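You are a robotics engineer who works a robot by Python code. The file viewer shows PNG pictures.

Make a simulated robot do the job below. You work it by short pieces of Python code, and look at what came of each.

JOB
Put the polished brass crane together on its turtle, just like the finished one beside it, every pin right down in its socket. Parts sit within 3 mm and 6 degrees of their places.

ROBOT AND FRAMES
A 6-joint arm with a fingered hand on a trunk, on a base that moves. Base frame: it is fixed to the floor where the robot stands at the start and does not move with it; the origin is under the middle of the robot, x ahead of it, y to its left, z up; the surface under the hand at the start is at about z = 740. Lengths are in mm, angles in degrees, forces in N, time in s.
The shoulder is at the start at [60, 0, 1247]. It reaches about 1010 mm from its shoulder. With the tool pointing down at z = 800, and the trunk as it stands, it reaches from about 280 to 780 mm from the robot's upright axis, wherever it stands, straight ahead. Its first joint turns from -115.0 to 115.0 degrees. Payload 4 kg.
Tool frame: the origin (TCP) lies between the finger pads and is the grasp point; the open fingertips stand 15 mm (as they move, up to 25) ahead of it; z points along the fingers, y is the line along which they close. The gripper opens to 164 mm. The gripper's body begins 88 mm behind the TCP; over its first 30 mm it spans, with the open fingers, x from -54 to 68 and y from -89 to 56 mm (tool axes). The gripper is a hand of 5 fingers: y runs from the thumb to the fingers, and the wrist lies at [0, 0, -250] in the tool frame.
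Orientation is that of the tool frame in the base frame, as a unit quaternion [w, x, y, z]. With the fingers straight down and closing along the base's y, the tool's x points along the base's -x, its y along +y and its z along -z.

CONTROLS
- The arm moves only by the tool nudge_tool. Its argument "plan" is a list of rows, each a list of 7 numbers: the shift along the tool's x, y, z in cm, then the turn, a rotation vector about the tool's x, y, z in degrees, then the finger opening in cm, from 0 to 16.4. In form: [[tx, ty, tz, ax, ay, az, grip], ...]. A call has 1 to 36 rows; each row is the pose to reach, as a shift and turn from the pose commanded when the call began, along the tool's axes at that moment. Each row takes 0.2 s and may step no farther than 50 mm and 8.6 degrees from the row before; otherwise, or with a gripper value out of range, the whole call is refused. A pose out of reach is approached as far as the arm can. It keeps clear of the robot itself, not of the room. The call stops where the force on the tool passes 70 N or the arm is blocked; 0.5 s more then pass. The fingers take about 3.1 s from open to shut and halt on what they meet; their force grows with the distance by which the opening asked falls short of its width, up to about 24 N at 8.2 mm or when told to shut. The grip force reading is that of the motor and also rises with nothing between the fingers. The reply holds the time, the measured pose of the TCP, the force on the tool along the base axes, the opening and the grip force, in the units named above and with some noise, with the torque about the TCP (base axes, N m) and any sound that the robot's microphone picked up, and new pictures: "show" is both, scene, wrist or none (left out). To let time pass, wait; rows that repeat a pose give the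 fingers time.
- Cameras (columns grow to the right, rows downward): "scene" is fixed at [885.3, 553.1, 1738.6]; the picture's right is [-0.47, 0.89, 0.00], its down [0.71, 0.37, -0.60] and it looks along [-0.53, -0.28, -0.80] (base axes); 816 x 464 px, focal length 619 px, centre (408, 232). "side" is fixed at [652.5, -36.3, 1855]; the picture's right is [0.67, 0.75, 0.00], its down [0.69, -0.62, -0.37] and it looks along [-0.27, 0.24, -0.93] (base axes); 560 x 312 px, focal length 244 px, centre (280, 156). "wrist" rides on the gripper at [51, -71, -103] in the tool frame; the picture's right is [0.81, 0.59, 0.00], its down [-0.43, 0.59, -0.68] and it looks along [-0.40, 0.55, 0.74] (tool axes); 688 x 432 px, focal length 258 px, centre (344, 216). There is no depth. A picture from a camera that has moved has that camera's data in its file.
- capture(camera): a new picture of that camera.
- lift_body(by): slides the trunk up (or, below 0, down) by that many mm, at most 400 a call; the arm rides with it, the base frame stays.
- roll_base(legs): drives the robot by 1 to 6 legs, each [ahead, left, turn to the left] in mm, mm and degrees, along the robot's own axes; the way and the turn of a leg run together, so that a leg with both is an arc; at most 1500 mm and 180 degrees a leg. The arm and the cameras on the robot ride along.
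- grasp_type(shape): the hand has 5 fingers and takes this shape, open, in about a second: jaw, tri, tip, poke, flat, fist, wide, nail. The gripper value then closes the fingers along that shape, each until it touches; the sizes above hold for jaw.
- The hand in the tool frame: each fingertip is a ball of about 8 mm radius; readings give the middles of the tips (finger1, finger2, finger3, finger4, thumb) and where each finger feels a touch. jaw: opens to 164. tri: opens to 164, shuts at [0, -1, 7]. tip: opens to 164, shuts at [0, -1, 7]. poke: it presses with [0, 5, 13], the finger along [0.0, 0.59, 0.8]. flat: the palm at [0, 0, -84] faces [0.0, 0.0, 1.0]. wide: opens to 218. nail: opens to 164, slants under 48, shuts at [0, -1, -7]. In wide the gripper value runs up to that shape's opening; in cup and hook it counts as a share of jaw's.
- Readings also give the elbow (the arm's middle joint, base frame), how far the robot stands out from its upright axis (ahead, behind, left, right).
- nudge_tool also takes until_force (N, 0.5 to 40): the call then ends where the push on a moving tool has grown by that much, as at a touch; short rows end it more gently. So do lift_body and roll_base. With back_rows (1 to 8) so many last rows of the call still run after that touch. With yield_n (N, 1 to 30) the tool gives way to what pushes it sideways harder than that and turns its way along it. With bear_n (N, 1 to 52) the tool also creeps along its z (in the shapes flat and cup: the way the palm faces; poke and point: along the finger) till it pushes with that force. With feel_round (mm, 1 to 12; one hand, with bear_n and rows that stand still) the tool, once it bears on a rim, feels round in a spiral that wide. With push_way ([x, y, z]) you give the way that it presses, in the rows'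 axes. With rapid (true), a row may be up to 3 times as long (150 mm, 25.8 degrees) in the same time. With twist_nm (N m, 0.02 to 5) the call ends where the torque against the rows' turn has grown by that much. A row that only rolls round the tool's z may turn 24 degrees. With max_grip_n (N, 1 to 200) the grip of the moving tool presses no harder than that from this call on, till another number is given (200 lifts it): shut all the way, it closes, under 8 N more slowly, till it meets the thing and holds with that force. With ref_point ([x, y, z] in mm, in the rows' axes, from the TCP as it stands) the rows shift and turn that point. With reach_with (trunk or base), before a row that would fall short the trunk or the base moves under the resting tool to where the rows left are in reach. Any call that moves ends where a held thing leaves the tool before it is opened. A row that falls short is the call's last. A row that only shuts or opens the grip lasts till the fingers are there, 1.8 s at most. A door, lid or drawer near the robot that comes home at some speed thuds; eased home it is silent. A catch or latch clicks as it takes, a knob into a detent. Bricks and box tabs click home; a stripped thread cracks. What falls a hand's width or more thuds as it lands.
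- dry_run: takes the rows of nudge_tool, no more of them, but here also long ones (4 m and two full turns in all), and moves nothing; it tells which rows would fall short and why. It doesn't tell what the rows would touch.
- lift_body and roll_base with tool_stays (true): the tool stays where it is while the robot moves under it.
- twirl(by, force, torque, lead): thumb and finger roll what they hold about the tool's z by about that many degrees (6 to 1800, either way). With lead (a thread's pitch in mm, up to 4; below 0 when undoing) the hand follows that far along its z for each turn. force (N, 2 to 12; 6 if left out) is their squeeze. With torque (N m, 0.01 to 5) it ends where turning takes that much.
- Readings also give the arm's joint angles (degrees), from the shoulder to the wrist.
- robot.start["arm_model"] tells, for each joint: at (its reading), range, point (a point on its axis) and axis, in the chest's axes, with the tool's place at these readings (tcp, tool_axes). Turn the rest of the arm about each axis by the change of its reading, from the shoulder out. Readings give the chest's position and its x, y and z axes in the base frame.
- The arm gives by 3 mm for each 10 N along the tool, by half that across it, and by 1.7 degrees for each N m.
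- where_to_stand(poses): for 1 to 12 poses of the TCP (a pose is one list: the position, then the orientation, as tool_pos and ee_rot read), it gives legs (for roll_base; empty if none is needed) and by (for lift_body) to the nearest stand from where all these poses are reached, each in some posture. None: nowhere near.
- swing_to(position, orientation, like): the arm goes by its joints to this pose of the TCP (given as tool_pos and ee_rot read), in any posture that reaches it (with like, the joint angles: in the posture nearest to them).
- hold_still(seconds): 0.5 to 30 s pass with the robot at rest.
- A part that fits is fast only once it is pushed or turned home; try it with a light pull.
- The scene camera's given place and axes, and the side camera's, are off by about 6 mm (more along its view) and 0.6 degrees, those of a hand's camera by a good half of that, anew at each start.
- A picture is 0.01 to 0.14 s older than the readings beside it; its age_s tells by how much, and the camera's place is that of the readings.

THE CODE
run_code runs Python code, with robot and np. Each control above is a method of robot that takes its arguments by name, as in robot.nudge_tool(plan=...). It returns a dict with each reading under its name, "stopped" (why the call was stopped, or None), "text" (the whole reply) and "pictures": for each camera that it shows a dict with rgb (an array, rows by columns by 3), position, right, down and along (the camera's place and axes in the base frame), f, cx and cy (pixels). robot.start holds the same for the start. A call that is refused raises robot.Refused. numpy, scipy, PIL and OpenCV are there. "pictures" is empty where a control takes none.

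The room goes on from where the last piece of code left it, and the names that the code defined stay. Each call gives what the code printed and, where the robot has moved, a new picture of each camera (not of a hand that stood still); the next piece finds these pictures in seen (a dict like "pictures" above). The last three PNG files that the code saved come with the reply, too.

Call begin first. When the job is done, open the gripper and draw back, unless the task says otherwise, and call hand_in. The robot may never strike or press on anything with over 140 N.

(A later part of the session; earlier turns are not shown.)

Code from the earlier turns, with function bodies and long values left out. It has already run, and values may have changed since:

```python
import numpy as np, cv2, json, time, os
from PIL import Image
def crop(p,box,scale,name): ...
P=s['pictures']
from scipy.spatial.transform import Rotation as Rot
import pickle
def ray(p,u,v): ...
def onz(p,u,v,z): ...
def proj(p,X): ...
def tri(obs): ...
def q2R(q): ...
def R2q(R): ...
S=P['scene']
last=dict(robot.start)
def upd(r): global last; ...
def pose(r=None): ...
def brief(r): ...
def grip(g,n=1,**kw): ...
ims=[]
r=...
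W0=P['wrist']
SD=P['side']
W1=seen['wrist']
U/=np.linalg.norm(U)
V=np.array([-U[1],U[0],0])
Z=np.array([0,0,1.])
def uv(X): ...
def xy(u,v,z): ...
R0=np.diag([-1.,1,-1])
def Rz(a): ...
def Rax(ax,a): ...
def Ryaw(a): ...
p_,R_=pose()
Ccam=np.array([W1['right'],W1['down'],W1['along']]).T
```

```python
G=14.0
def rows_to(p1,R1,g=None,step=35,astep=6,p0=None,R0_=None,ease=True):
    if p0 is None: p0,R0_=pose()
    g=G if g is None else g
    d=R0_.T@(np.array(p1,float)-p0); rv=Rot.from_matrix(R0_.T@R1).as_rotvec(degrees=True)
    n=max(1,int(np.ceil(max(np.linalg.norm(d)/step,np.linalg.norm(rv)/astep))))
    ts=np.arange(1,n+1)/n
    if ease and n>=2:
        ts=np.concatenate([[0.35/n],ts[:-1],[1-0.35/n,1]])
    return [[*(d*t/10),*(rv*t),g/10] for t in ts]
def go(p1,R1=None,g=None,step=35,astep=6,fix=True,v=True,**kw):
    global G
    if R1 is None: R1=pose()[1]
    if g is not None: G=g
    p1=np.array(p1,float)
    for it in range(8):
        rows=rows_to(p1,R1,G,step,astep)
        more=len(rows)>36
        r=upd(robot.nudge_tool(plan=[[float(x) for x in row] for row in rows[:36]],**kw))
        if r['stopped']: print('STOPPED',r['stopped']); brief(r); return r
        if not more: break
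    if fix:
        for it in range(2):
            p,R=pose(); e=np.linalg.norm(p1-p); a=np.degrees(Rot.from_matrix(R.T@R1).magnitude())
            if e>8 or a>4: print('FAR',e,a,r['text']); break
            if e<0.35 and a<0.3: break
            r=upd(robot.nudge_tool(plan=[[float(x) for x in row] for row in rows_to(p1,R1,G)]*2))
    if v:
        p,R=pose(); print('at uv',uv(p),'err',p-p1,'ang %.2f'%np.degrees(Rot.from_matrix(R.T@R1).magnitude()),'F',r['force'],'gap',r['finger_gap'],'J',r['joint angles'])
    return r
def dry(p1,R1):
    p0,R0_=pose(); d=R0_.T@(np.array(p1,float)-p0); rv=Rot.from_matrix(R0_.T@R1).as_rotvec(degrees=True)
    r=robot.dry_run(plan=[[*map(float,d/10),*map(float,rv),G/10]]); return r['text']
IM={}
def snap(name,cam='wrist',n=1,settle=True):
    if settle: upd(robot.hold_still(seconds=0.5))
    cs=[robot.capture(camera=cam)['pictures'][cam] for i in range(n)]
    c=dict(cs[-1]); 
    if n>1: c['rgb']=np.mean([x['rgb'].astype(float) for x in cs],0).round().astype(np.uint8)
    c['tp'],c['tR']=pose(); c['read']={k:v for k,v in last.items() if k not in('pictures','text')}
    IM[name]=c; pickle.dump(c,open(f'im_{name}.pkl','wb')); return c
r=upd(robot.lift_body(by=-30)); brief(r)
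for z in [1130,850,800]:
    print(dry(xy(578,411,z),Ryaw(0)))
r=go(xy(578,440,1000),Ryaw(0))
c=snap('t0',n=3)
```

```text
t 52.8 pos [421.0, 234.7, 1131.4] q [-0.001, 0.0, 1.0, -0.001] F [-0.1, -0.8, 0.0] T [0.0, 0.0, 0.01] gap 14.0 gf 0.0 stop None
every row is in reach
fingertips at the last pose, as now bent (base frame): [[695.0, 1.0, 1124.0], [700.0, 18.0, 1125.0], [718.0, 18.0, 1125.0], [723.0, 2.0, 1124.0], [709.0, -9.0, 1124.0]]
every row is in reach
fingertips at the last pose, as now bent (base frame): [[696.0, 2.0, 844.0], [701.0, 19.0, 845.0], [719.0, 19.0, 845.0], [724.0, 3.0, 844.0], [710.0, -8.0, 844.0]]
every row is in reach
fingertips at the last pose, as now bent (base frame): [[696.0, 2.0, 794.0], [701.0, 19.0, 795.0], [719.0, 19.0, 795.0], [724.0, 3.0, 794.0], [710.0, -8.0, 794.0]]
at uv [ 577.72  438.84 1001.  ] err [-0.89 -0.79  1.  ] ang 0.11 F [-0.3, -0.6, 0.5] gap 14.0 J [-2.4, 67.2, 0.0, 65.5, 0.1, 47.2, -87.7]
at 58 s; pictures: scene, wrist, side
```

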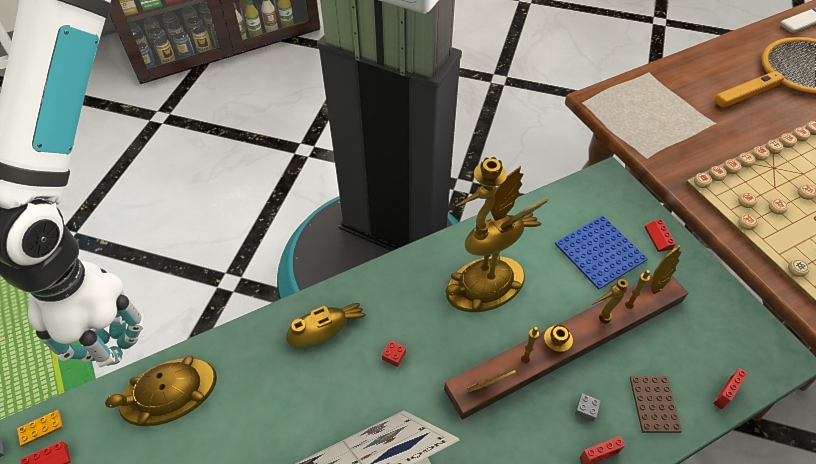

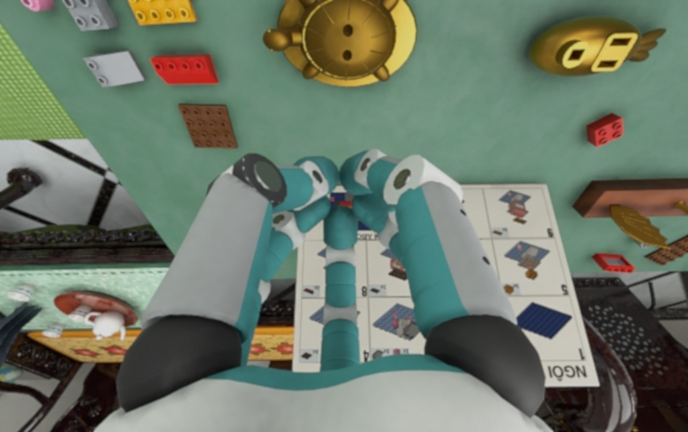

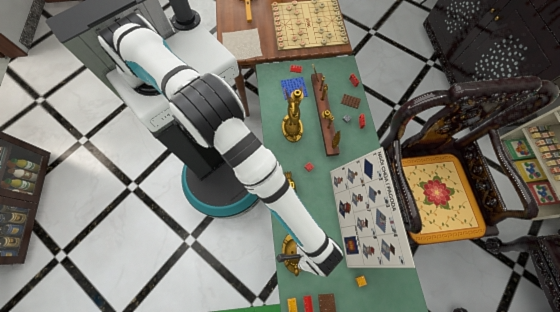

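```python
tgt=xy(578,440,1000)
print(pose()[0]-tgt)
def rel(dw,g=None,n=1,rv=(0,0,0),**kw):
    p,R=pose(); d=R.T@np.array(dw,float); g=G if g is None else g
    return upd(robot.nudge_tool(plan=[[*map(float,d/10),*map(float,rv),g/10]]*n,**kw))
for dw in [(0,0,0),(1,0,0),(1,0,0),(-1,0,0),(-1,0,0),(0,1,0),(0,1,0),(0,-1,0),(0,-1,0),(0,0,1),(0,0,-1),(0.3,0,0),(0.3,0,0),(0.3,0,0),(10,10,10),(-10,-10,-10)]:
    r=rel(dw); a=pose()[0]-tgt; t=r['t']; r=upd(robot.hold_still(seconds=0.5)); print(dw,a,pose()[0]-tgt,t,r['chest position'])
```

```text
[-0.69 -0.79  1.1 ]
(0, 0, 0) [-0.69 -0.69  1.1 ] [-0.69 -0.79  1.1 ] 58.0 [2.5, 1.1, 1397.6]
(1, 0, 0) [-0.39 -1.49 -0.1 ] [-0.59 -1.49 -0.2 ] 59.0 [2.5, 1.1, 1397.6]
(1, 0, 0) [ 1.41 -0.39 -0.7 ] [ 1.41 -0.19 -0.6 ] 60.0 [2.5, 1.1, 1397.6]
(-1, 0, 0) [ 1.11 -0.19  0.  ] [ 1.11 -0.19  0.  ] 61.1 [2.5, 1.1, 1397.6]
(-1, 0, 0) [-0.09 -0.69 -1.1 ] [ 0.11 -0.69 -1.1 ] 62.0 [2.5, 1.1, 1397.6]
(0, 1, 0) [ 0.31  1.41 -0.8 ] [ 0.41  1.31 -0.7 ] 63.1 [2.5, 1.1, 1397.6]
(0, 1, 0) [0.41 0.81 0.6 ] [0.41 0.81 0.7 ] 64.1 [2.5, 1.1, 1397.6]
(0, -1, 0) [ 0.51 -0.19 -0.9 ] [ 0.51 -0.19 -0.9 ] 65.1 [2.5, 1.1, 1397.6]
(0, -1, 0) [ 0.71 -0.09 -0.1 ] [ 0.71 -0.09 -0.1 ] 66.0 [2.5, 1.1, 1397.6]
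(0, 0, 1) [-0.79 -2.19  2.3 ] [-0.19 -2.79  1.8 ] 67.0 [2.5, 1.1, 1397.6]
(0, 0, -1) [-0.29 -2.89  1.8 ] [-0.29 -2.89  1.8 ] 67.8 [2.5, 1.1, 1397.6]
(0.3, 0, 0) [-0.29 -2.89  1.8 ] [-0.29 -2.89  1.8 ] 68.6 [2.5, 1.1, 1397.6]
(0.3, 0, 0) [ 0.81 -1.09  2.2 ] [ 0.71 -1.09  2.  ] 69.7 [2.5, 1.1, 1397.6]
(0.3, 0, 0) [ 1.01 -0.59  2.  ] [ 1.01 -0.59  1.9 ] 70.7 [2.5, 1.1, 1397.6]
(10, 10, 10) [11.61  9.11  9.6 ] [11.61  8.91  9.9 ] 71.8 [2.6, 1.2, 1397.6]
(-10, -10, -10) [ 2.51 -1.39  1.  ] [ 2.61 -1.39  0.8 ] 73.0 [2.5, 1.1, 1397.6]
at 73 s; pictures: scene, wrist, side
```

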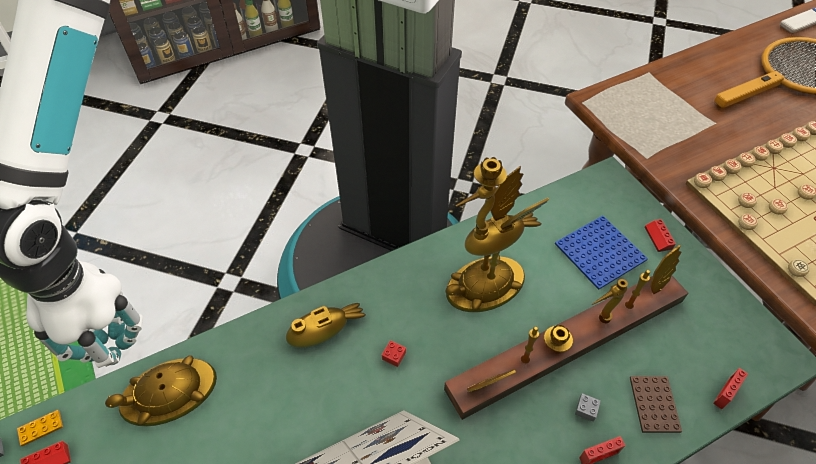

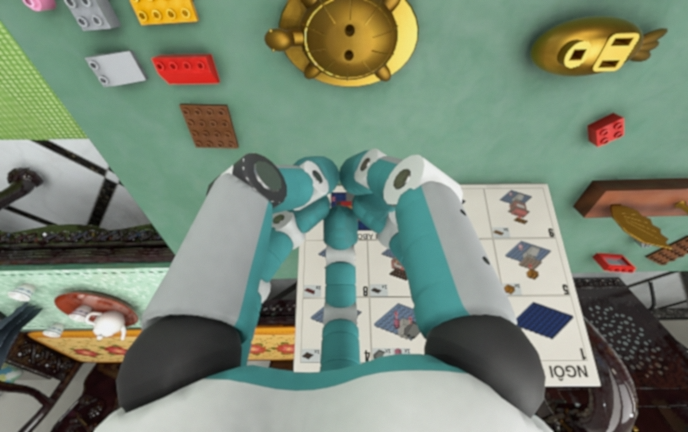

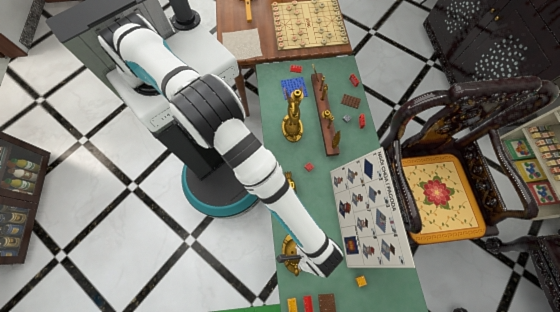

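```python
r=go(xy(578,415,860),Ryaw(0),fix=False)
c0=snap('t1',n=3)
def gray(c): return cv2.cvtColor(c['rgb'],cv2.COLOR_RGB2GRAY).astype(np.float32)
def track(c0,c1,box):
    x0,y0,x1,y1=box
    a=gray(c0)[y0:y1,x0:x1]; b=gray(c1)
    w=np.array([[1,0,x0],[0,1,y0]],np.float32)
    cc,w=cv2.findTransformECC(a,b,w,cv2.MOTION_TRANSLATION,(3,100,1e-6),None,3)
    return np.array([w[0,2]-x0,w[1,2]-y0])
H=xy(578,411,790); h0=proj(c0,H); print(h0)
box=(int(h0[0])-25,int(h0[1])-30,int(h0[0])+25,int(h0[1])+30)
cum=np.zeros(3)
for dw in [(0.5,0,0),(-0.5,0,0),(0.5,0,0),(-0.5,0,0),(0,0.5,0),(0,-0.5,0),(0,0.5,0),(0,-0.5,0),(2,0,0),(-2,0,0)]:
    rel(dw); cum+=dw; c=snap('tmp')
    cc=dict(c0); cc['position']=c0['position']+cum
    print('cmd',cum,'read',c['tp']-c0['tp'],'px seen',track(c0,c,box),'px by reading',proj(c,H)-h0,'px by cmd',proj(cc,H)-h0)
crop(c0,(194,0,494,200),4,'a.png')
```

```text
at uv [576.09 416.   860.4 ] err [-0.99  1.91  0.4 ] ang 0.11 F [0.0, 0.7, 0.9] gap 14.0 J [-0.9, 84.5, 0.0, 54.7, 0.1, 40.7, -89.3]
[342.56 137.36]
cmd [0.5 0.  0. ] read [ 0.2  0.3 -0.2] px seen [ 0.02 -0.28] px by reading [-0.02 -0.33] px by cmd [ 0.57 -0.39]
cmd [0. 0. 0.] read [ 0.2  0.3 -0.2] px seen [ 0.05 -0.28] px by reading [-0.02 -0.33] px by cmd [0. 0.]
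cmd [0.5 0.  0. ] read [ 0.2  0.3 -0.2] px seen [ 0.05 -0.28] px by reading [-0.02 -0.33] px by cmd [ 0.57 -0.39]
cmd [0. 0. 0.] read [ 0.2  0.3 -0.2] px seen [ 0.05 -0.3 ] px by reading [-0.02 -0.33] px by cmd [0. 0.]
cmd [0.  0.5 0. ] read [ 0.2  0.3 -0.2] px seen [ 0.05 -0.28] px by reading [-0.03 -0.33] px by cmd [-0.41 -0.53]
cmd [0. 0. 0.] read [ 0.2  0.3 -0.2] px seen [ 0.04 -0.3 ] px by reading [-0.02 -0.35] px by cmd [0. 0.]
cmd [0.  0.5 0. ] read [-0.1  1.   0.3] px seen [ 0.09 -0.56] px by reading [-1.39 -1.44] px by cmd [-0.41 -0.53]
cmd [0. 0. 0.] read [-0.1  1.   0.4] px seen [ 0.12 -0.57] px by reading [-1.39 -1.44] px by cmd [0. 0.]
cmd [2. 0. 0.] read [1.9 0.7 1. ] px seen [ 1.51 -2.  ] px by reading [ 0.66 -2.62] px by cmd [ 2.27 -1.56]
cmd [0. 0. 0.] read [-0.6  1.4 -0.2] px seen [-0.3  -0.67] px by reading [-2.15 -0.82] px by cmd [0. 0.]
at 85 s; pictures: scene, wrist, side, a.png
```

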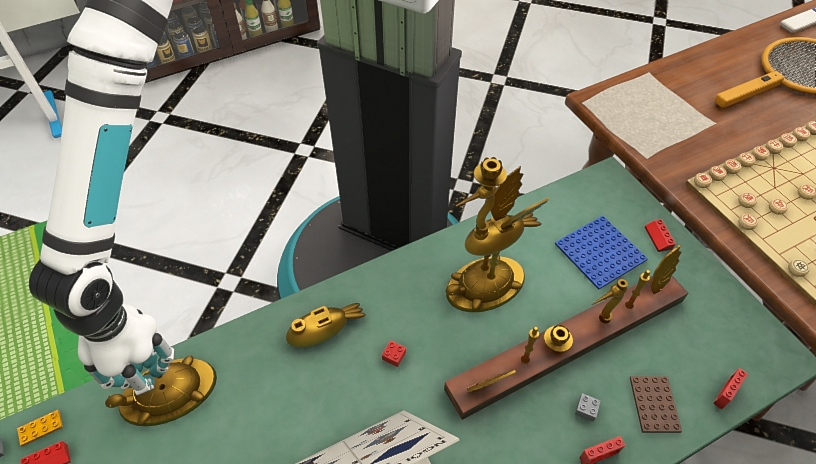

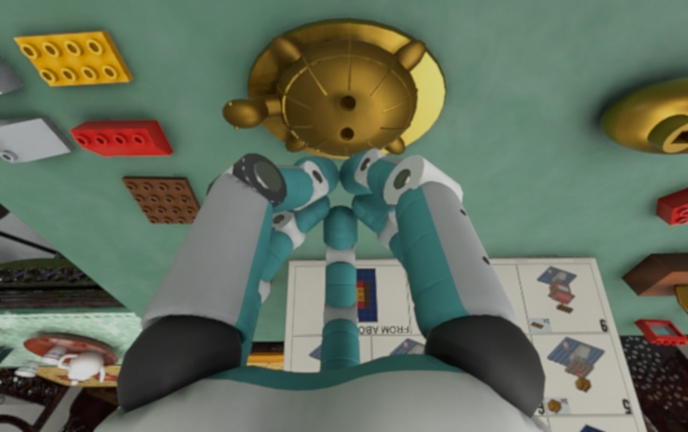

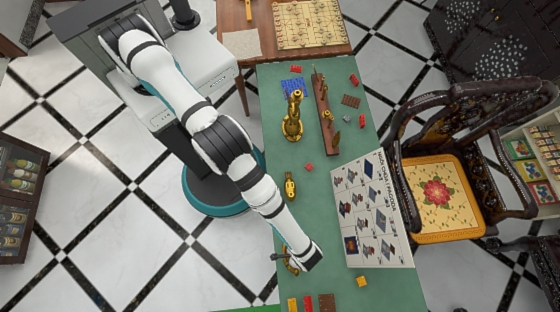

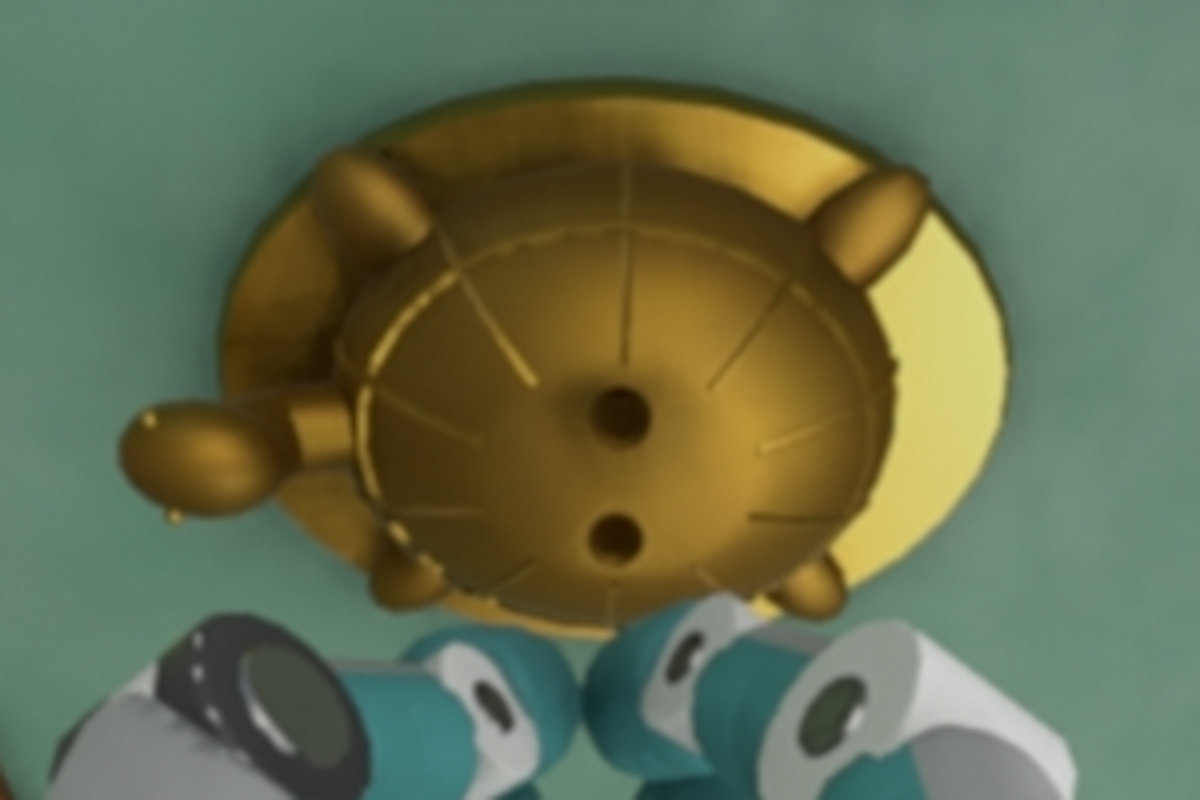

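```python
def sheet(names,name,box=(0,0,688,432),scale=1,cols=2):
    ims=[np.array(Image.fromarray(IM[n]['rgb']).crop(box).resize((int((box[2]-box[0])*scale),int((box[3]-box[1])*scale)),Image.BICUBIC)) for n in names]
    for im,n in zip(ims,names): cv2.putText(im,n,(5,18),0,0.6,(255,255,255),2)
    while len(ims)%cols: ims.append(np.zeros_like(ims[0]))
    Image.fromarray(np.vstack([np.hstack(ims[i:i+cols]) for i in range(0,len(ims),cols)])).save(name)
names=[]
for i,(yaw,du,dv,z) in enumerate([(60,0,0,850),(0,0,20,830),(-60,0,0,850),(-120,0,0,850),(-180,0,0,850),(-240,0,0,850)]):
    if yaw==-240: go(xy(578,411,850),Ryaw(-210),fix=False,v=False)
    r=go(xy(578+du,411+dv,z),Ryaw(yaw),fix=False,astep=8)
    snap(f't{i+2}',n=3); names.append(f't{i+2}')
sheet(names,'a.png')
```

```text
at uv [577.68 409.19 848.5 ] err [-1.3  -1.31 -1.5 ] ang 0.36 F [-0.8, 0.6, -0.6] gap 14.0 J [-0.4, 85.7, 0.0, 53.8, 0.4, 40.2, -149.7]
at uv [578.74 432.48 831.1 ] err [1.46 0.79 1.1 ] ang 0.58 F [-0.1, 0.1, 0.6] gap 14.0 J [-2.0, 91.4, 0.0, 44.9, 0.1, 43.3, -88.5]
at uv [577.52 410.29 850.6 ] err [-0.8  -0.31  0.6 ] ang 0.11 F [0.5, 0.1, -0.2] gap 14.0 J [-0.3, 85.8, 0.0, 53.7, 0.1, 40.3, -29.7]
at uv [579.61 409.92 848.3 ] err [ 0.7  -1.81 -1.7 ] ang 0.47 F [0.6, 1.3, -0.2] gap 14.0 J [-0.5, 86.3, 0.0, 52.9, -0.3, 41.1, 30.6]
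at uv [576.69 411.66 851.9 ] err [-0.7   1.29  1.9 ] ang 0.26 F [0.6, 0.6, 0.1] gap 14.0 J [-0.5, 85.6, 0.0, 53.9, 0.3, 40.4, 90.6]
at uv [577.75 412.41 849.7 ] err [ 0.6   1.29 -0.3 ] ang 0.19 F [-0.4, -0.5, -0.5] gap 14.0 J [-0.6, 86.0, 0.0, 53.5, 0.0, 40.5, 150.5]
at 103 s; pictures: scene, wrist, side, a.png
```

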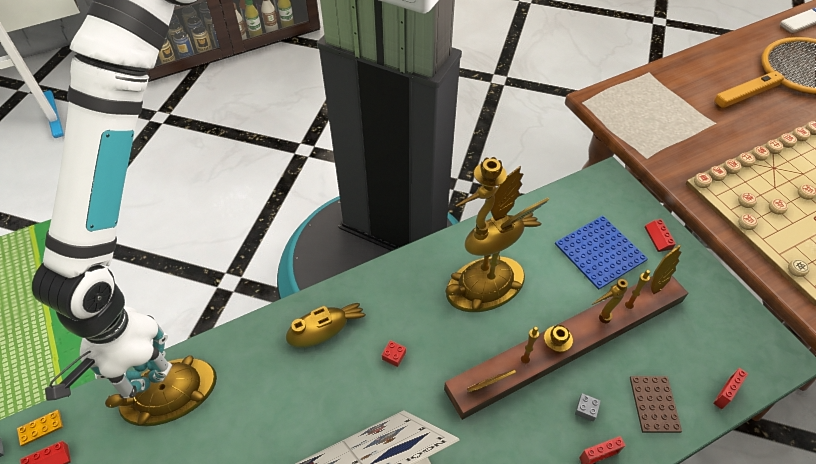

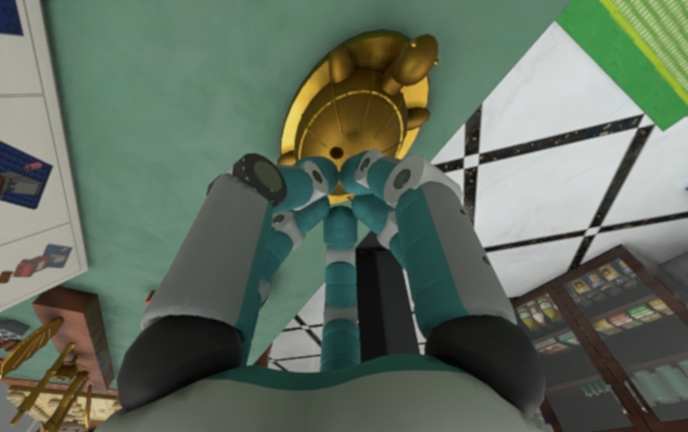

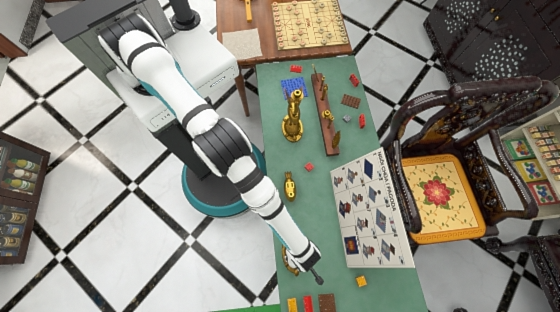

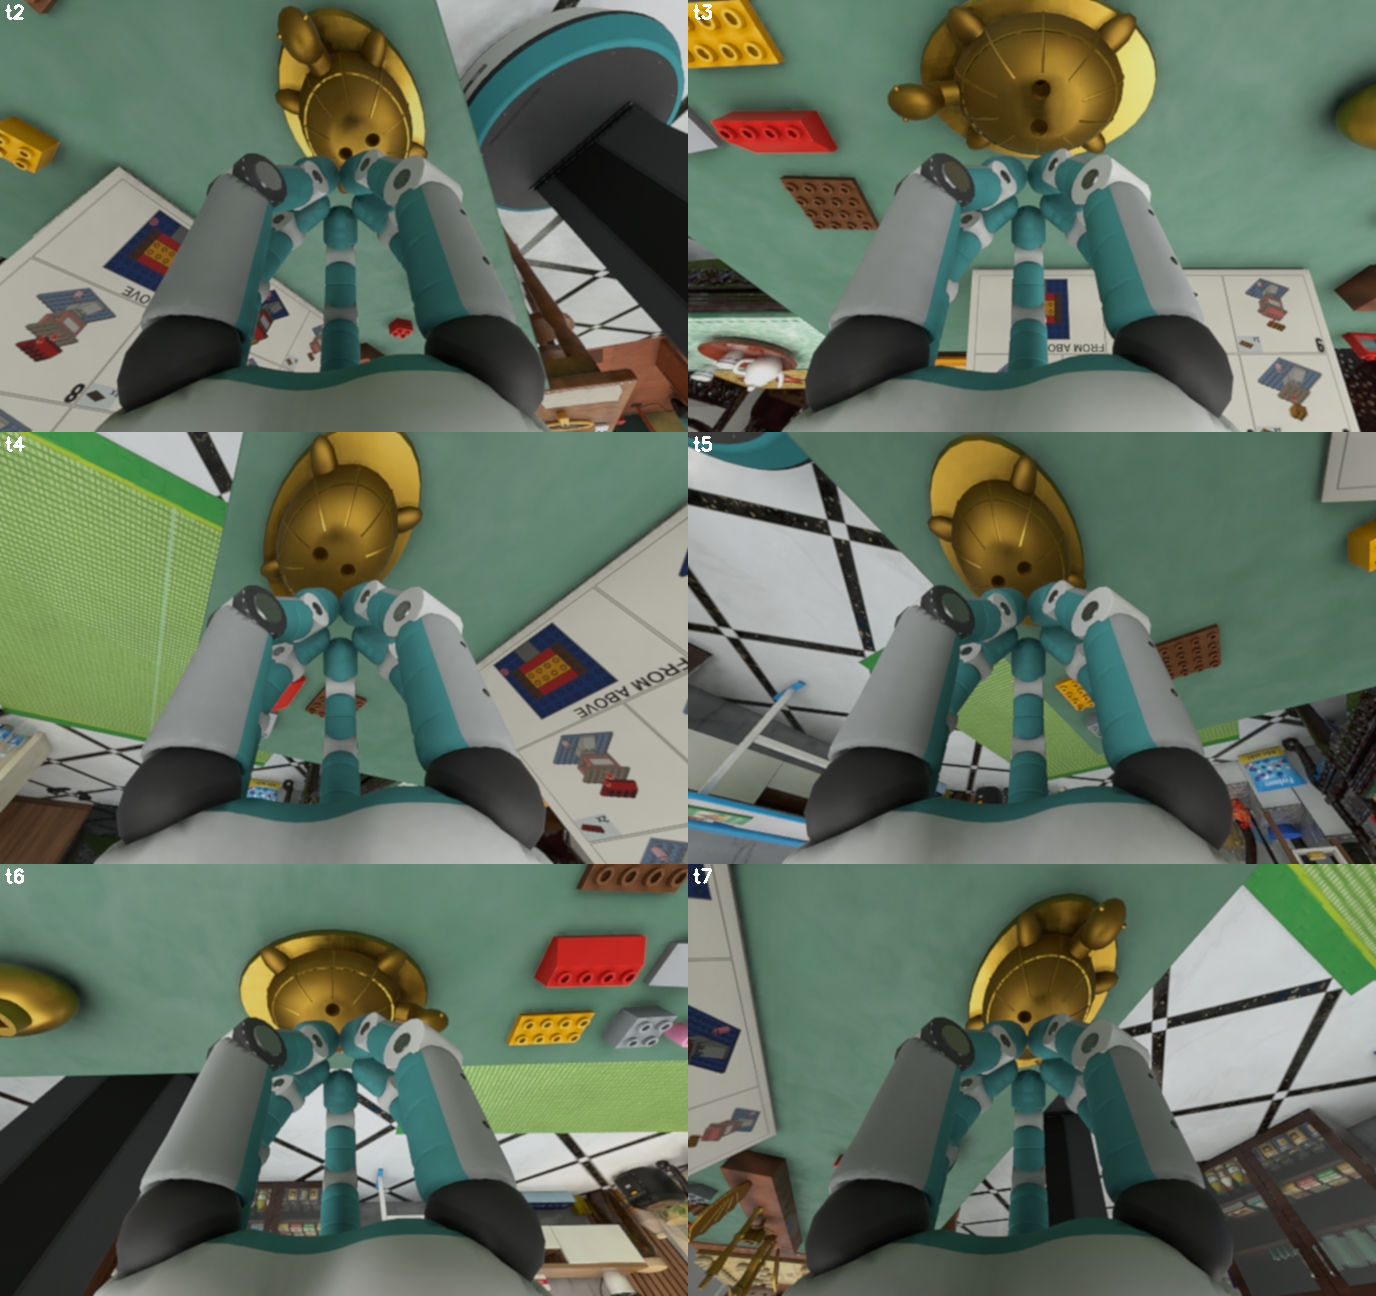

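```python
from scipy import ndimage as ndi
from scipy.optimize import least_squares
def fit_hole(c,u,v,r0,sign=1,ch=0):
    g=ndi.gaussian_filter(c['rgb'][...,ch].astype(float),0.5)
    cen=np.array([u,v],float)-0.5
    for it in range(3):
        pts=[];ws=[]
        for a in np.linspace(0,2*np.pi,48,endpoint=False):
            d=np.array([np.cos(a),np.sin(a)]); rs=np.arange(r0*0.6,r0*1.5,0.1)
            pr=ndi.map_coordinates(g,[cen[1]+rs*d[1],cen[0]+rs*d[0]],order=3)
            gr=sign*np.gradient(pr); k=np.argmax(gr); pts.append(cen+rs[k]*d); ws.append(gr[k])
        pts=np.array(pts,np.float32)
        e=cv2.fitEllipse(pts); cen=np.array(e[0])
    return cen+0.5,e[1]
guess={'t0':[(347.5,32),(347.5,55.5)],'t1':[(349,104),(348,135)],'t2':[(373,141),None],'t3':[(353,89),(351,127)],'t4':[(320.5,121.5),(348,137.5)],'t5':[(310,149),(337,135.5)],'t6':[None,(333,146)],'t7':[None,(337,152.5)]}
OBS=[]
for n,gs in guess.items():
    for j,gp in enumerate(gs):
        if gp is None: continue
        dist=np.linalg.norm(IM[n]['position']-xy(578,405,785)); r0=5*258/dist
        cen,ax=fit_hole(IM[n],*gp,r0); print(n,j,cen,np.round(ax,1),'diam mm',np.round(np.array(ax)*((xy(578,405,785)-IM[n]['position'])@IM[n]['along'])/257.6,1)); OBS.append((n,f'th{j}',*cen))
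for j in range(2):
    X,e=tri([(IM[n],u,v) for n,k,u,v in OBS if k==f'th{j}']); print(uv(X),e)
go(xy(578,411,880),Ryaw(-180),fix=False,astep=8)
names=[]
for i,(yaw,du,dv,z) in enumerate([(-180,0,-25,850),(-120,20,-10,850),(-60,20,10,850),(0,0,25,850),(60,-20,10,850)]):
    r=go(xy(320+du,412+dv,z),Ryaw(yaw),fix=False,astep=8)
    snap(f'b{i}',n=3); names.append(f'b{i}')
sheet(names,'a.png')
```

```text
t0 0 [347.97  30.58] [ 9.7 11.9] diam mm [10.2 12.5]
t0 1 [347.22  55.34] [ 8.9 10.3] diam mm [ 9.3 10.8]
t1 0 [349.4  103.96] [13.9 15.7] diam mm [ 9.9 11.2]
t1 1 [348.01 134.69] [12.1 13.6] diam mm [8.6 9.7]
t2 0 [372.57 140.11] [12.5 14.3] diam mm [ 8.8 10.1]
t3 0 [353.39  88.69] [17.1 19.8] diam mm [10.  11.6]
t3 1 [351.31 127.04] [15.6 17.4] diam mm [ 9.1 10.2]
t4 0 [320.43 121.65] [12.2 16.2] diam mm [ 8.6 11.5]
t4 1 [347.83 137.55] [10.8 15.4] diam mm [ 7.6 10.9]
t5 0 [309.69 148.84] [10.2 13.8] diam mm [7.3 9.8]
t5 1 [336.25 135.68] [11.7 15.1] diam mm [ 8.4 10.7]
t6 1 [332.66 145.96] [12.5 14. ] diam mm [ 9.2 10.2]
t7 1 [336.62 153.02] [11.8 13.5] diam mm [8.4 9.7]
[571.65 390.23 783.02] [[1.3, -1.9], [1.8, -0.2], [2.3, -2.5], [2.0, 1.5], [1.3, 1.3], [4.5, 2.1]]
[571.84 411.74 784.15] [[2.0, -1.9], [3.0, -0.1], [3.2, 1.6], [1.3, 0.9], [3.3, 1.9], [3.5, -1.8], [4.1, -0.3]]
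at uv [577.49 410.51 880.5 ] err [-0.7  -0.11  0.5 ] ang 0.11 F [-0.1, 0.0, 0.5] gap 14.0 J [-0.4, 80.9, 0.0, 58.7, 0.0, 40.4, 90.5]
at uv [320.38 386.87 848.8 ] err [ 0.24 -0.33 -1.2 ] ang 0.41 F [0.3, -0.3, -0.4] gap 14.0 J [-17.4, 67.9, 0.0, 103.4, -0.6, 8.1, 108.3]
at uv [339.61 402.47 849.6 ] err [-0.05  0.61 -0.4 ] ang 0.36 F [1.0, -0.3, -0.3] gap 14.0 J [-16.7, 68.9, 0.0, 98.7, 0.3, 12.6, 46.5]
at uv [339.6  421.36 850.1 ] err [-0.69 -0.29  0.1 ] ang 0.39 F [0.1, -0.5, -0.5] gap 14.0 J [-18.1, 69.5, 0.0, 96.3, -0.2, 13.9, -11.7]
at uv [320.69 437.81 850.3 ] err [1.03 0.26 0.3 ] ang 0.28 F [0.8, 1.1, -0.4] gap 14.0 J [-21.1, 69.6, 0.0, 95.9, 0.6, 14.2, -69.6]
at uv [298.34 421.6  850.  ] err [-1.59  0.62  0.  ] ang 0.38 F [-0.3, -0.1, -0.6] gap 14.0 J [-22.1, 68.5, 0.0, 100.3, 0.2, 11.4, -128.2]
at 120 s; pictures: scene, wrist, side, a.png
```

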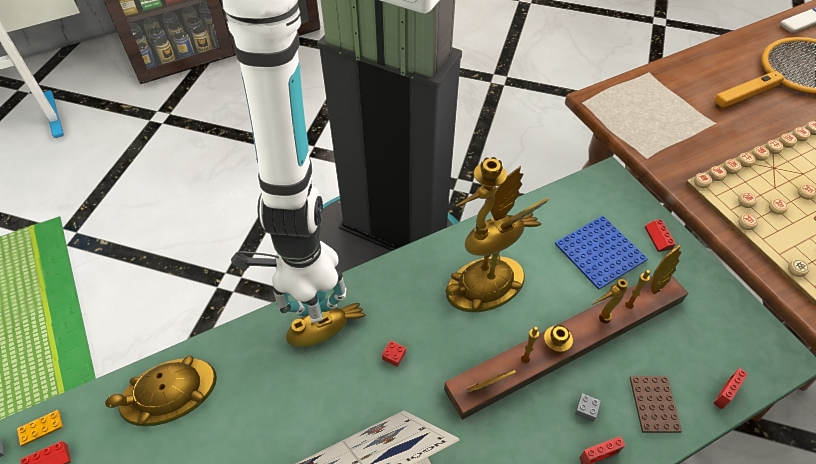

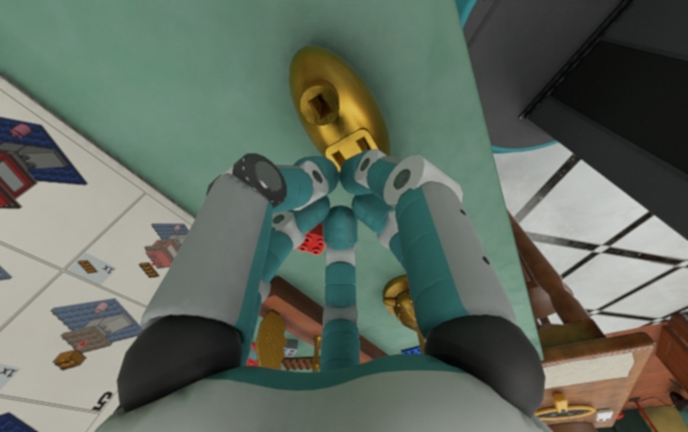

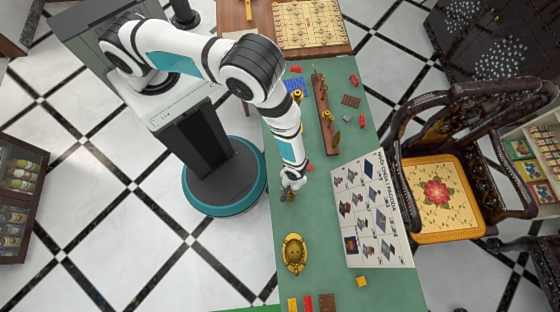

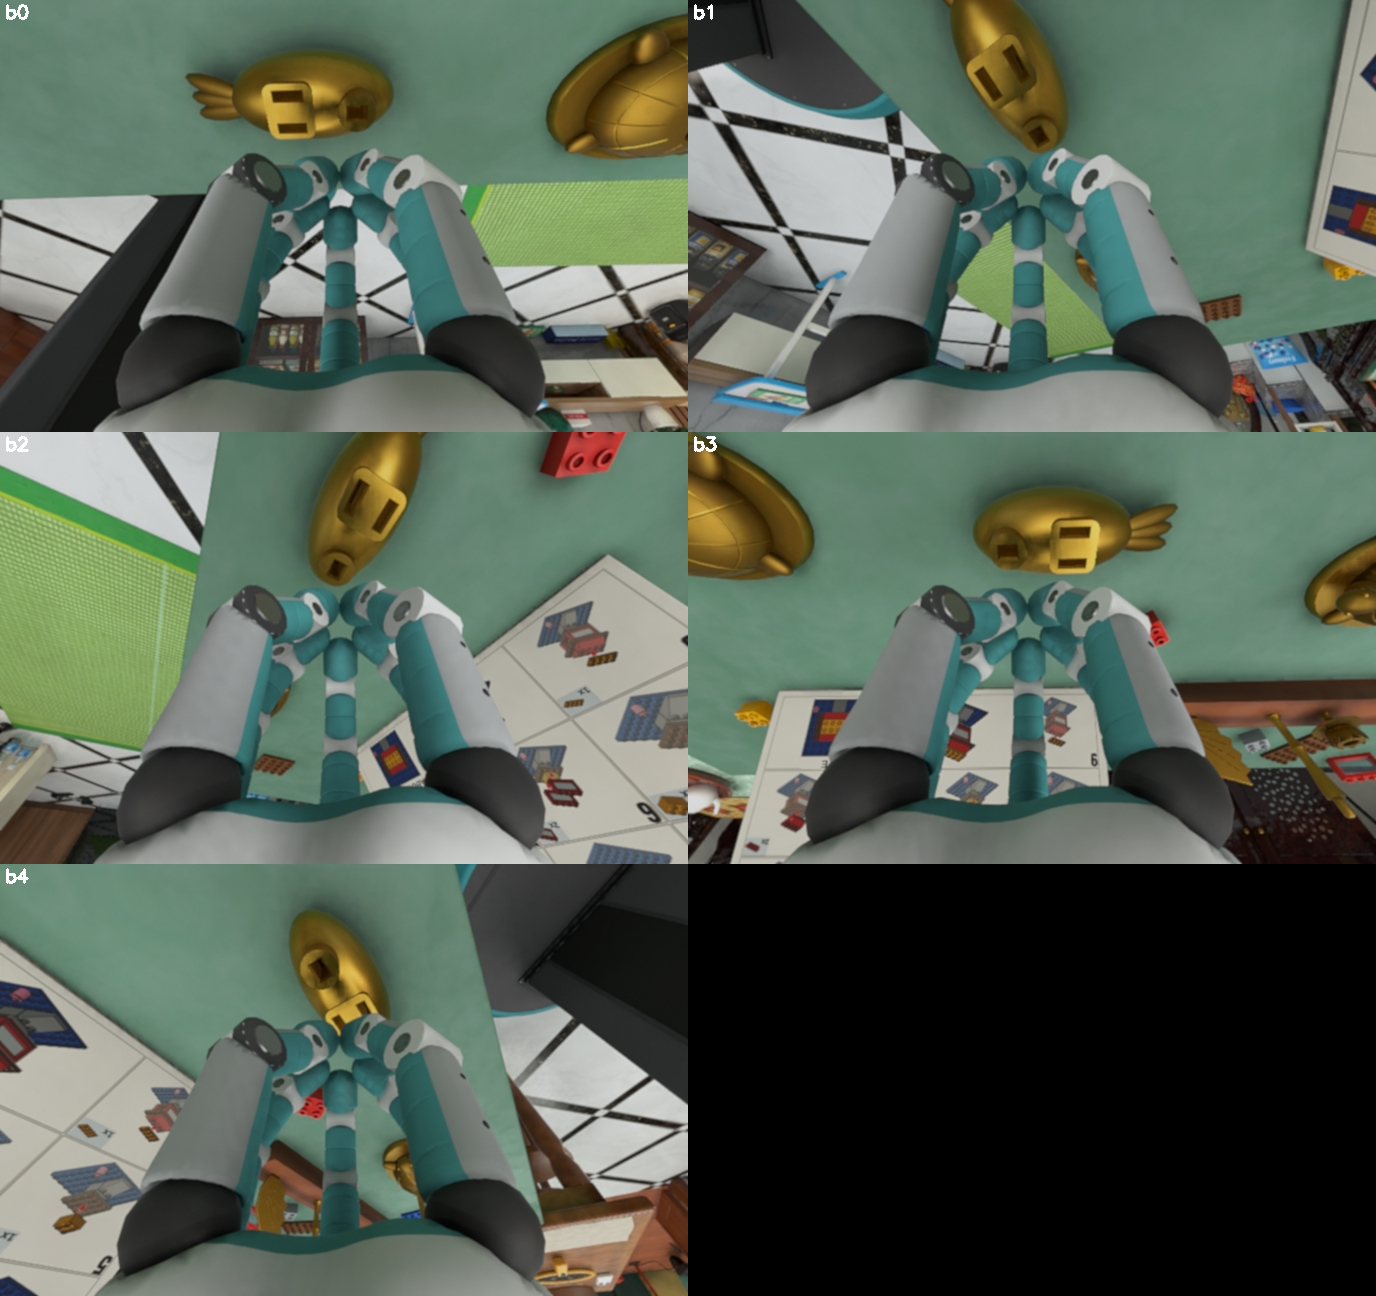

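```python
def zoom(c,cx,cy,w,h,s,gamma=0.8,label='',pts=None,grid=10):
    if isinstance(c,str): label=label or c; c=IM[c]
    x0=int(round(cx-w/2));y0=int(round(cy-h/2))
    im=Image.fromarray(c['rgb']).crop((x0,y0,x0+w,y0+h)).resize((w*s,h*s),Image.BICUBIC)
    a=((np.array(im)/255.)**gamma*255).astype(np.uint8)
    if grid:
        for x in range((x0//grid+1)*grid,x0+w,grid):
            cv2.line(a,((x-x0)*s,0),((x-x0)*s,8),(255,255,255),1); cv2.putText(a,str(x),((x-x0)*s-12,20),0,0.38,(255,255,255),1)
            for y in range((y0//grid+1)*grid,y0+h,grid): cv2.circle(a,((x-x0)*s,(y-y0)*s),1,(0,255,255),-1)
        for y in range((y0//grid+1)*grid,y0+h,grid):
            cv2.line(a,(0,(y-y0)*s),(8,(y-y0)*s),(255,255,255),1); cv2.putText(a,str(y),(10,(y-y0)*s+4),0,0.38,(255,255,255),1)
    if pts is not None:
        for p in np.reshape(pts,(-1,2)): cv2.circle(a,(int(round((p[0]-x0)*s*4)),int(round((p[1]-y0)*s*4))),6,(255,0,0),-1,cv2.LINE_AA,2)
    cv2.putText(a,label,(5,h*s-8),0,0.6,(255,255,255),2)
    return a
def tile(ims,name,cols=2):
    ims=list(ims)
    H=max(i.shape[0] for i in ims);W=max(i.shape[1] for i in ims)
    ims=[np.pad(i,((0,H-i.shape[0]),(0,W-i.shape[1]),(0,0))) for i in ims]
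    while len(ims)%cols: ims.append(np.zeros_like(ims[0]))
    Image.fromarray(np.vstack([np.hstack(ims[i:i+cols]) for i in range(0,len(ims),cols)])).save(name)
tile([zoom('b0',320,108,130,80,6),zoom('b3',360,112,130,80,6),zoom('b1',325,92,130,130,6),zoom('b2',360,92,130,130,6)],'a.png')
```

```text
at 120 s; pictures: a.png
```

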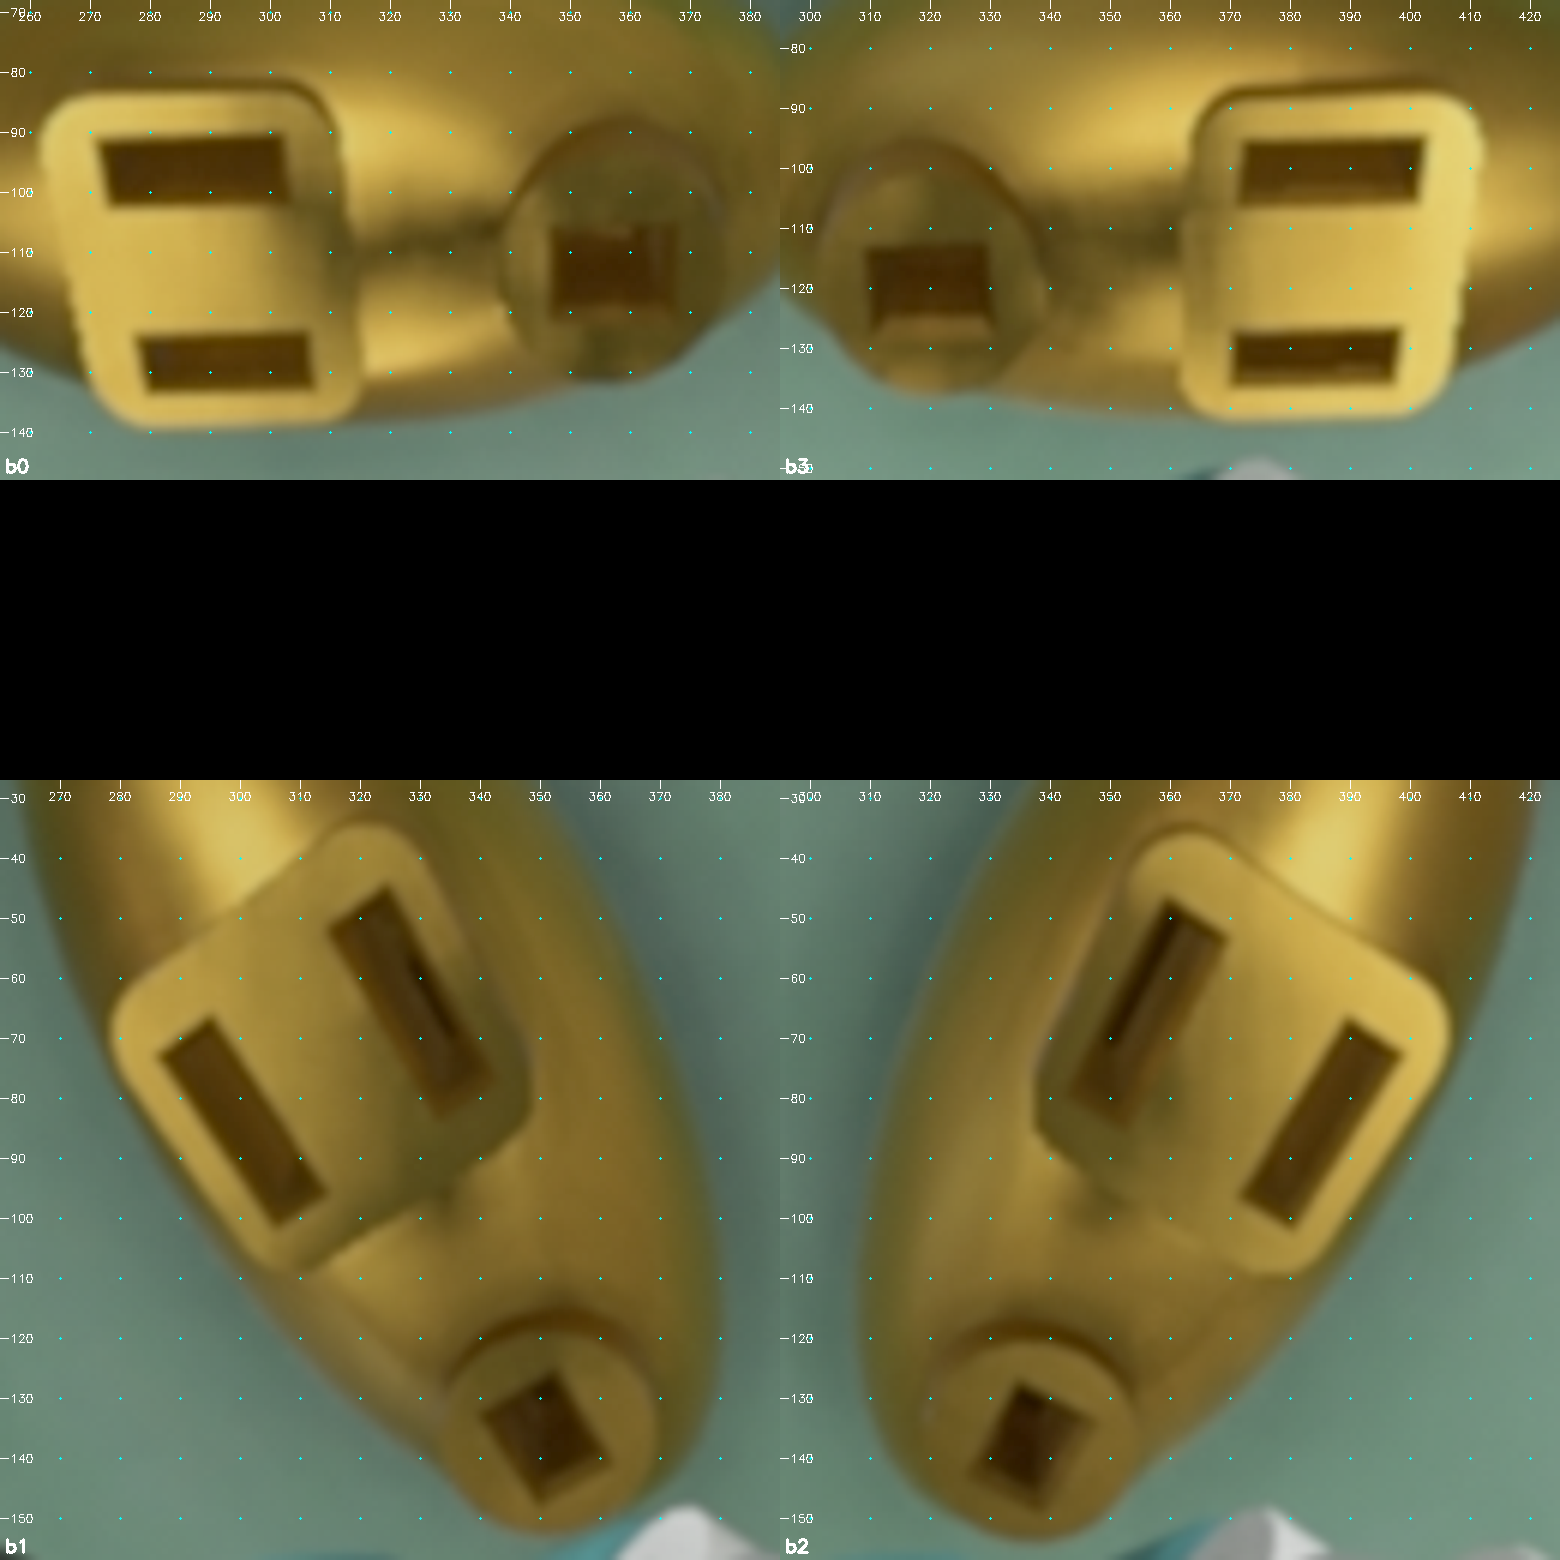

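```python
man={'b3':dict(N=[(402.8,94.5),(371.8,95.5),(371.3,106.7),(401.5,106)],F=[(399,126.5),(370.5,127),(369.8,136.3),(397.8,135.8)],K=[(329.8,112.3),(308.8,113),(310.3,128.5),(331,128)]),
'b0':dict(F=[(273,102.7),(303.5,102),(302.5,90.2),(271,91.3)],N=[(279.2,133.6),(307.5,133),(306.3,123.2),(277.3,124)],K=[(346.5,122),(367.5,121.5),(368,105.3),(346.8,106)]),
'b1':dict(F=[(314.5,51.3),(332.8,84),(342.5,77.7),(324.5,44.2)],N=[(286,72.5),(306,102),(314.8,96),(295.3,66)],K=[(340,132.5),(350,148.3),(362,141),(352.5,125.3)]),
'b2':dict(N=[(359.7,46.5),(342.7,79.3),(352.7,85.5),(370,53)],F=[(389.8,66.3),(371.3,96.3),(380.3,102),(399,72.5)],K=[(335,127),(326,142.5),(338.5,149.5),(348,133.5)])}
for n,d in man.items():
    for k,l in d.items():
        for i,p in enumerate(l): OBS.append((n,f'{k}{i}',*p))
for k in 'NFK':
    for i in range(4):
        X,e=tri([(IM[n],u,v) for n,kk,u,v in OBS if kk==f'{k}{i}']); print(k,i,uv(X),e)
# clearance model
def seg(a,b,r,n=None):
    a=np.array(a,float);b=np.array(b,float); n=n or max(2,int(np.linalg.norm(b-a)/8)+1)
    return np.c_[np.linspace(a,b,n),np.full(n,r)]
OBST={}
OBST['ref']=np.vstack([seg(xy(-9,470,760),xy(-9,470,880),20),seg(xy(-95,470,895),xy(35,470,895),30),seg(xy(15,468,900),xy(15,468,1062),30),seg(xy(15,468,1020),xy(75,468,1019),8),
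   seg(xy(-20,485,920),xy(-75,520,1010),28),seg(xy(-20,455,920),xy(-75,420,1010),28),seg(xy(-50,470,750),xy(40,470,750),55)])
OBST['card']=np.vstack([seg(xy(u,615,742),xy(u,765,1005),4) for u in np.arange(235,660,15)])
def hand_pts(p,R,g,shape,chestz=None):
    L=[]
    L.append(seg((0,0,-125),(0,0,-140),62)); L.append(seg((0,0,-140),(0,0,-250),50))
    L.append(seg((57,-79,-112),(40,-55,-185),24))
    for i,a in enumerate([-18,54,126,198,270]):
        d=np.array([np.cos(np.radians(a)),np.sin(np.radians(a)),0]); rt=g/2+8; zt=7
        if shape in('tri','tip','nail') and i in (0,3): rt=118; zt=-10
        rk=max(50,42+(rt-42)*0.65)
        L.append(seg(d*42+[0,0,-90],d*rk+[0,0,-35],12)); L.append(seg(d*rk+[0,0,-35],d*rt+[0,0,zt],10))
    A=np.vstack(L); A[:,:3]=p+A[:,:3]@R.T
    w=p+R@[0,0,-250]; ch=np.array(last['chest position']); sh=ch+[59,-2,0]
    if chestz: sh[2]=chestz
    d=w-sh; D=np.linalg.norm(d); l1,l2=355,406; x=(D*D+l1*l1-l2*l2)/(2*D); h=np.sqrt(max(0,l1*l1-x*x)); e=d/D; up=Z-e*e[2]; up/=np.linalg.norm(up)
    el=sh+e*x+up*h
    return np.vstack([A,seg(w,el,58),seg(el,sh,65)])
def clear(p,R,g=None,shape=None,skip=()):
    A=hand_pts(np.array(p,float),R,G if g is None else g,shape or last['shape'])
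    out={k:round(float((np.linalg.norm(A[:,None,:3]-B[None,:,:3],axis=2)-A[:,None,3]-B[None,:,3]).min())) for k,B in OBST.items() if k not in skip}
    out['table']=round(float((A[:,2]-A[:,3]).min()-740)); return out
def pathclear(p1,R1,p0=None,R0_=None,**kw):
    if p0 is None: p0,R0_=pose()
    rv=Rot.from_matrix(R0_.T@R1).as_rotvec(); best={}
    for t in np.linspace(0,1,15):
        for k,x in clear(p0+(np.array(p1)-p0)*t,R0_@Rot.from_rotvec(rv*t).as_matrix(),**kw).items(): best[k]=min(best.get(k,1e9),x)
    return best
def sgo(p1,R1=None,m=15,skip=(),**kw):
    if R1 is None: R1=pose()[1]
    c=pathclear(p1,R1,skip=skip,g=max(G,kw.get('g') or 0))
    if min(c.values())<m: raise RuntimeError(f'too close {c}')
    kw.setdefault('fix',False)
    return go(p1,R1,**kw)
sgo(xy(300,420,1000),Ryaw(-60),astep=8); sgo(xy(250,480,1130),Ryaw(-180),astep=8)
for u in [125,20,-42,-150,-205,-270]:
    print(u,clear(xy(u,643,960),Ryaw(-180)),clear(xy(u,643,820),Ryaw(-180)),dry(xy(u,643,800),Ryaw(-180))[:60])
sgo(xy(110,630,1130)); snap('r0',n=3)
sgo(xy(100,630,980)); snap('r1',n=3)
```

```text
N 0 [281.14 401.13 794.24] [[7.1, -2.0], [5.2, 1.6], [3.3, 0.4], [2.2, 0.5]]
N 1 [299.46 401.03 794.46] [[6.8, -2.4], [5.0, 1.8], [2.8, 0.1], [2.1, 0.9]]
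N 2 [299.46 407.55 794.51] [[6.5, -2.2], [5.1, 1.9], [2.8, 0.2], [2.0, 0.7]]
N 3 [281.14 407.58 794.41] [[6.7, -2.0], [5.3, 1.7], [3.1, 0.2], [2.1, 1.0]]
F 0 [281.08 420.53 794.24] [[6.2, -1.7], [5.6, 1.8], [3.2, 0.4], [2.1, 0.7]]
F 1 [299.36 420.26 794.4 ] [[6.0, -2.0], [5.5, 2.3], [2.9, -0.1], [1.9, 0.8]]
F 2 [299.53 426.75 794.13] [[5.7, -1.8], [5.6, 2.5], [3.1, -0.1], [1.7, 0.7]]
F 3 [281.16 426.87 794.14] [[5.9, -1.6], [5.6, 2.0], [3.2, 0.3], [1.9, 0.7]]
K 0 [324.73 409.14 798.25] [[6.0, -2.0], [5.0, 2.1], [2.3, 0.2], [1.5, 0.3]]
K 1 [337.37 409.03 798.1 ] [[5.9, -2.6], [4.6, 2.2], [2.2, -0.0], [1.4, 0.9]]
K 2 [337.37 418.54 798.2 ] [[5.9, -2.6], [4.9, 2.7], [2.9, 0.4], [1.6, 0.3]]
K 3 [324.72 418.55 798.29] [[5.5, -2.4], [4.7, 2.5], [2.7, -0.1], [1.6, 0.7]]
at uv [300.31 420.54 999.9 ] err [ 0.56  0.26 -0.1 ] ang 0.26 F [1.1, 0.0, -0.1] gap 14.0 J [-21.9, 45.6, 0.0, 114.0, -0.3, 20.1, -7.9]
at uv [ 250.29  478.43 1130.4 ] err [-0.66 -1.45  0.4 ] ang 0.20 F [0.0, -0.5, -0.4] gap 14.0 J [-30.6, 30.2, 0.0, 113.0, 0.3, 36.6, 120.2]
125 {'ref': 116, 'card': 88, 'table': 203} {'ref': 86, 'card': 62, 'table': 63} every row is in reach
fingertips at the last pose, as now be
20 {'ref': 75, 'card': 180, 'table': 203} {'ref': 54, 'card': 158, 'table': 63} every row is in reach
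fingertips at the last pose, as now be
-42 {'ref': 41, 'card': 240, 'table': 203} {'ref': 46, 'card': 218, 'table': 63} every row is in reach
fingertips at the last pose, as now be
-150 {'ref': 66, 'card': 341, 'table': 203} {'ref': 60, 'card': 325, 'table': 63} every row is in reach
fingertips at the last pose, as now be
-205 {'ref': 96, 'card': 393, 'table': 203} {'ref': 82, 'card': 379, 'table': 63} every row is in reach
fingertips at the last pose, as now be
-270 {'ref': 143, 'card': 456, 'table': 203} {'ref': 103, 'card': 444, 'table': 63} would fall short: row 1 (row 1: joint 6 at its end (1 is at 
at uv [ 110.55  630.17 1129.4 ] err [ 0.55 -0.17 -0.6 ] ang 0.00 F [0.2, 0.2, 0.1] gap 14.0 J [-49.1, 43.5, 0.0, 89.1, 0.3, 47.2, 138.8]
at uv [100.9  629.66 979.2 ] err [ 0.55 -0.8  -0.8 ] ang 0.00 F [0.3, 0.5, -0.1] gap 14.0 J [-50.1, 60.4, 0.0, 83.9, 0.3, 35.5, 139.7]
at 134 s; pictures: scene, wrist, side
```

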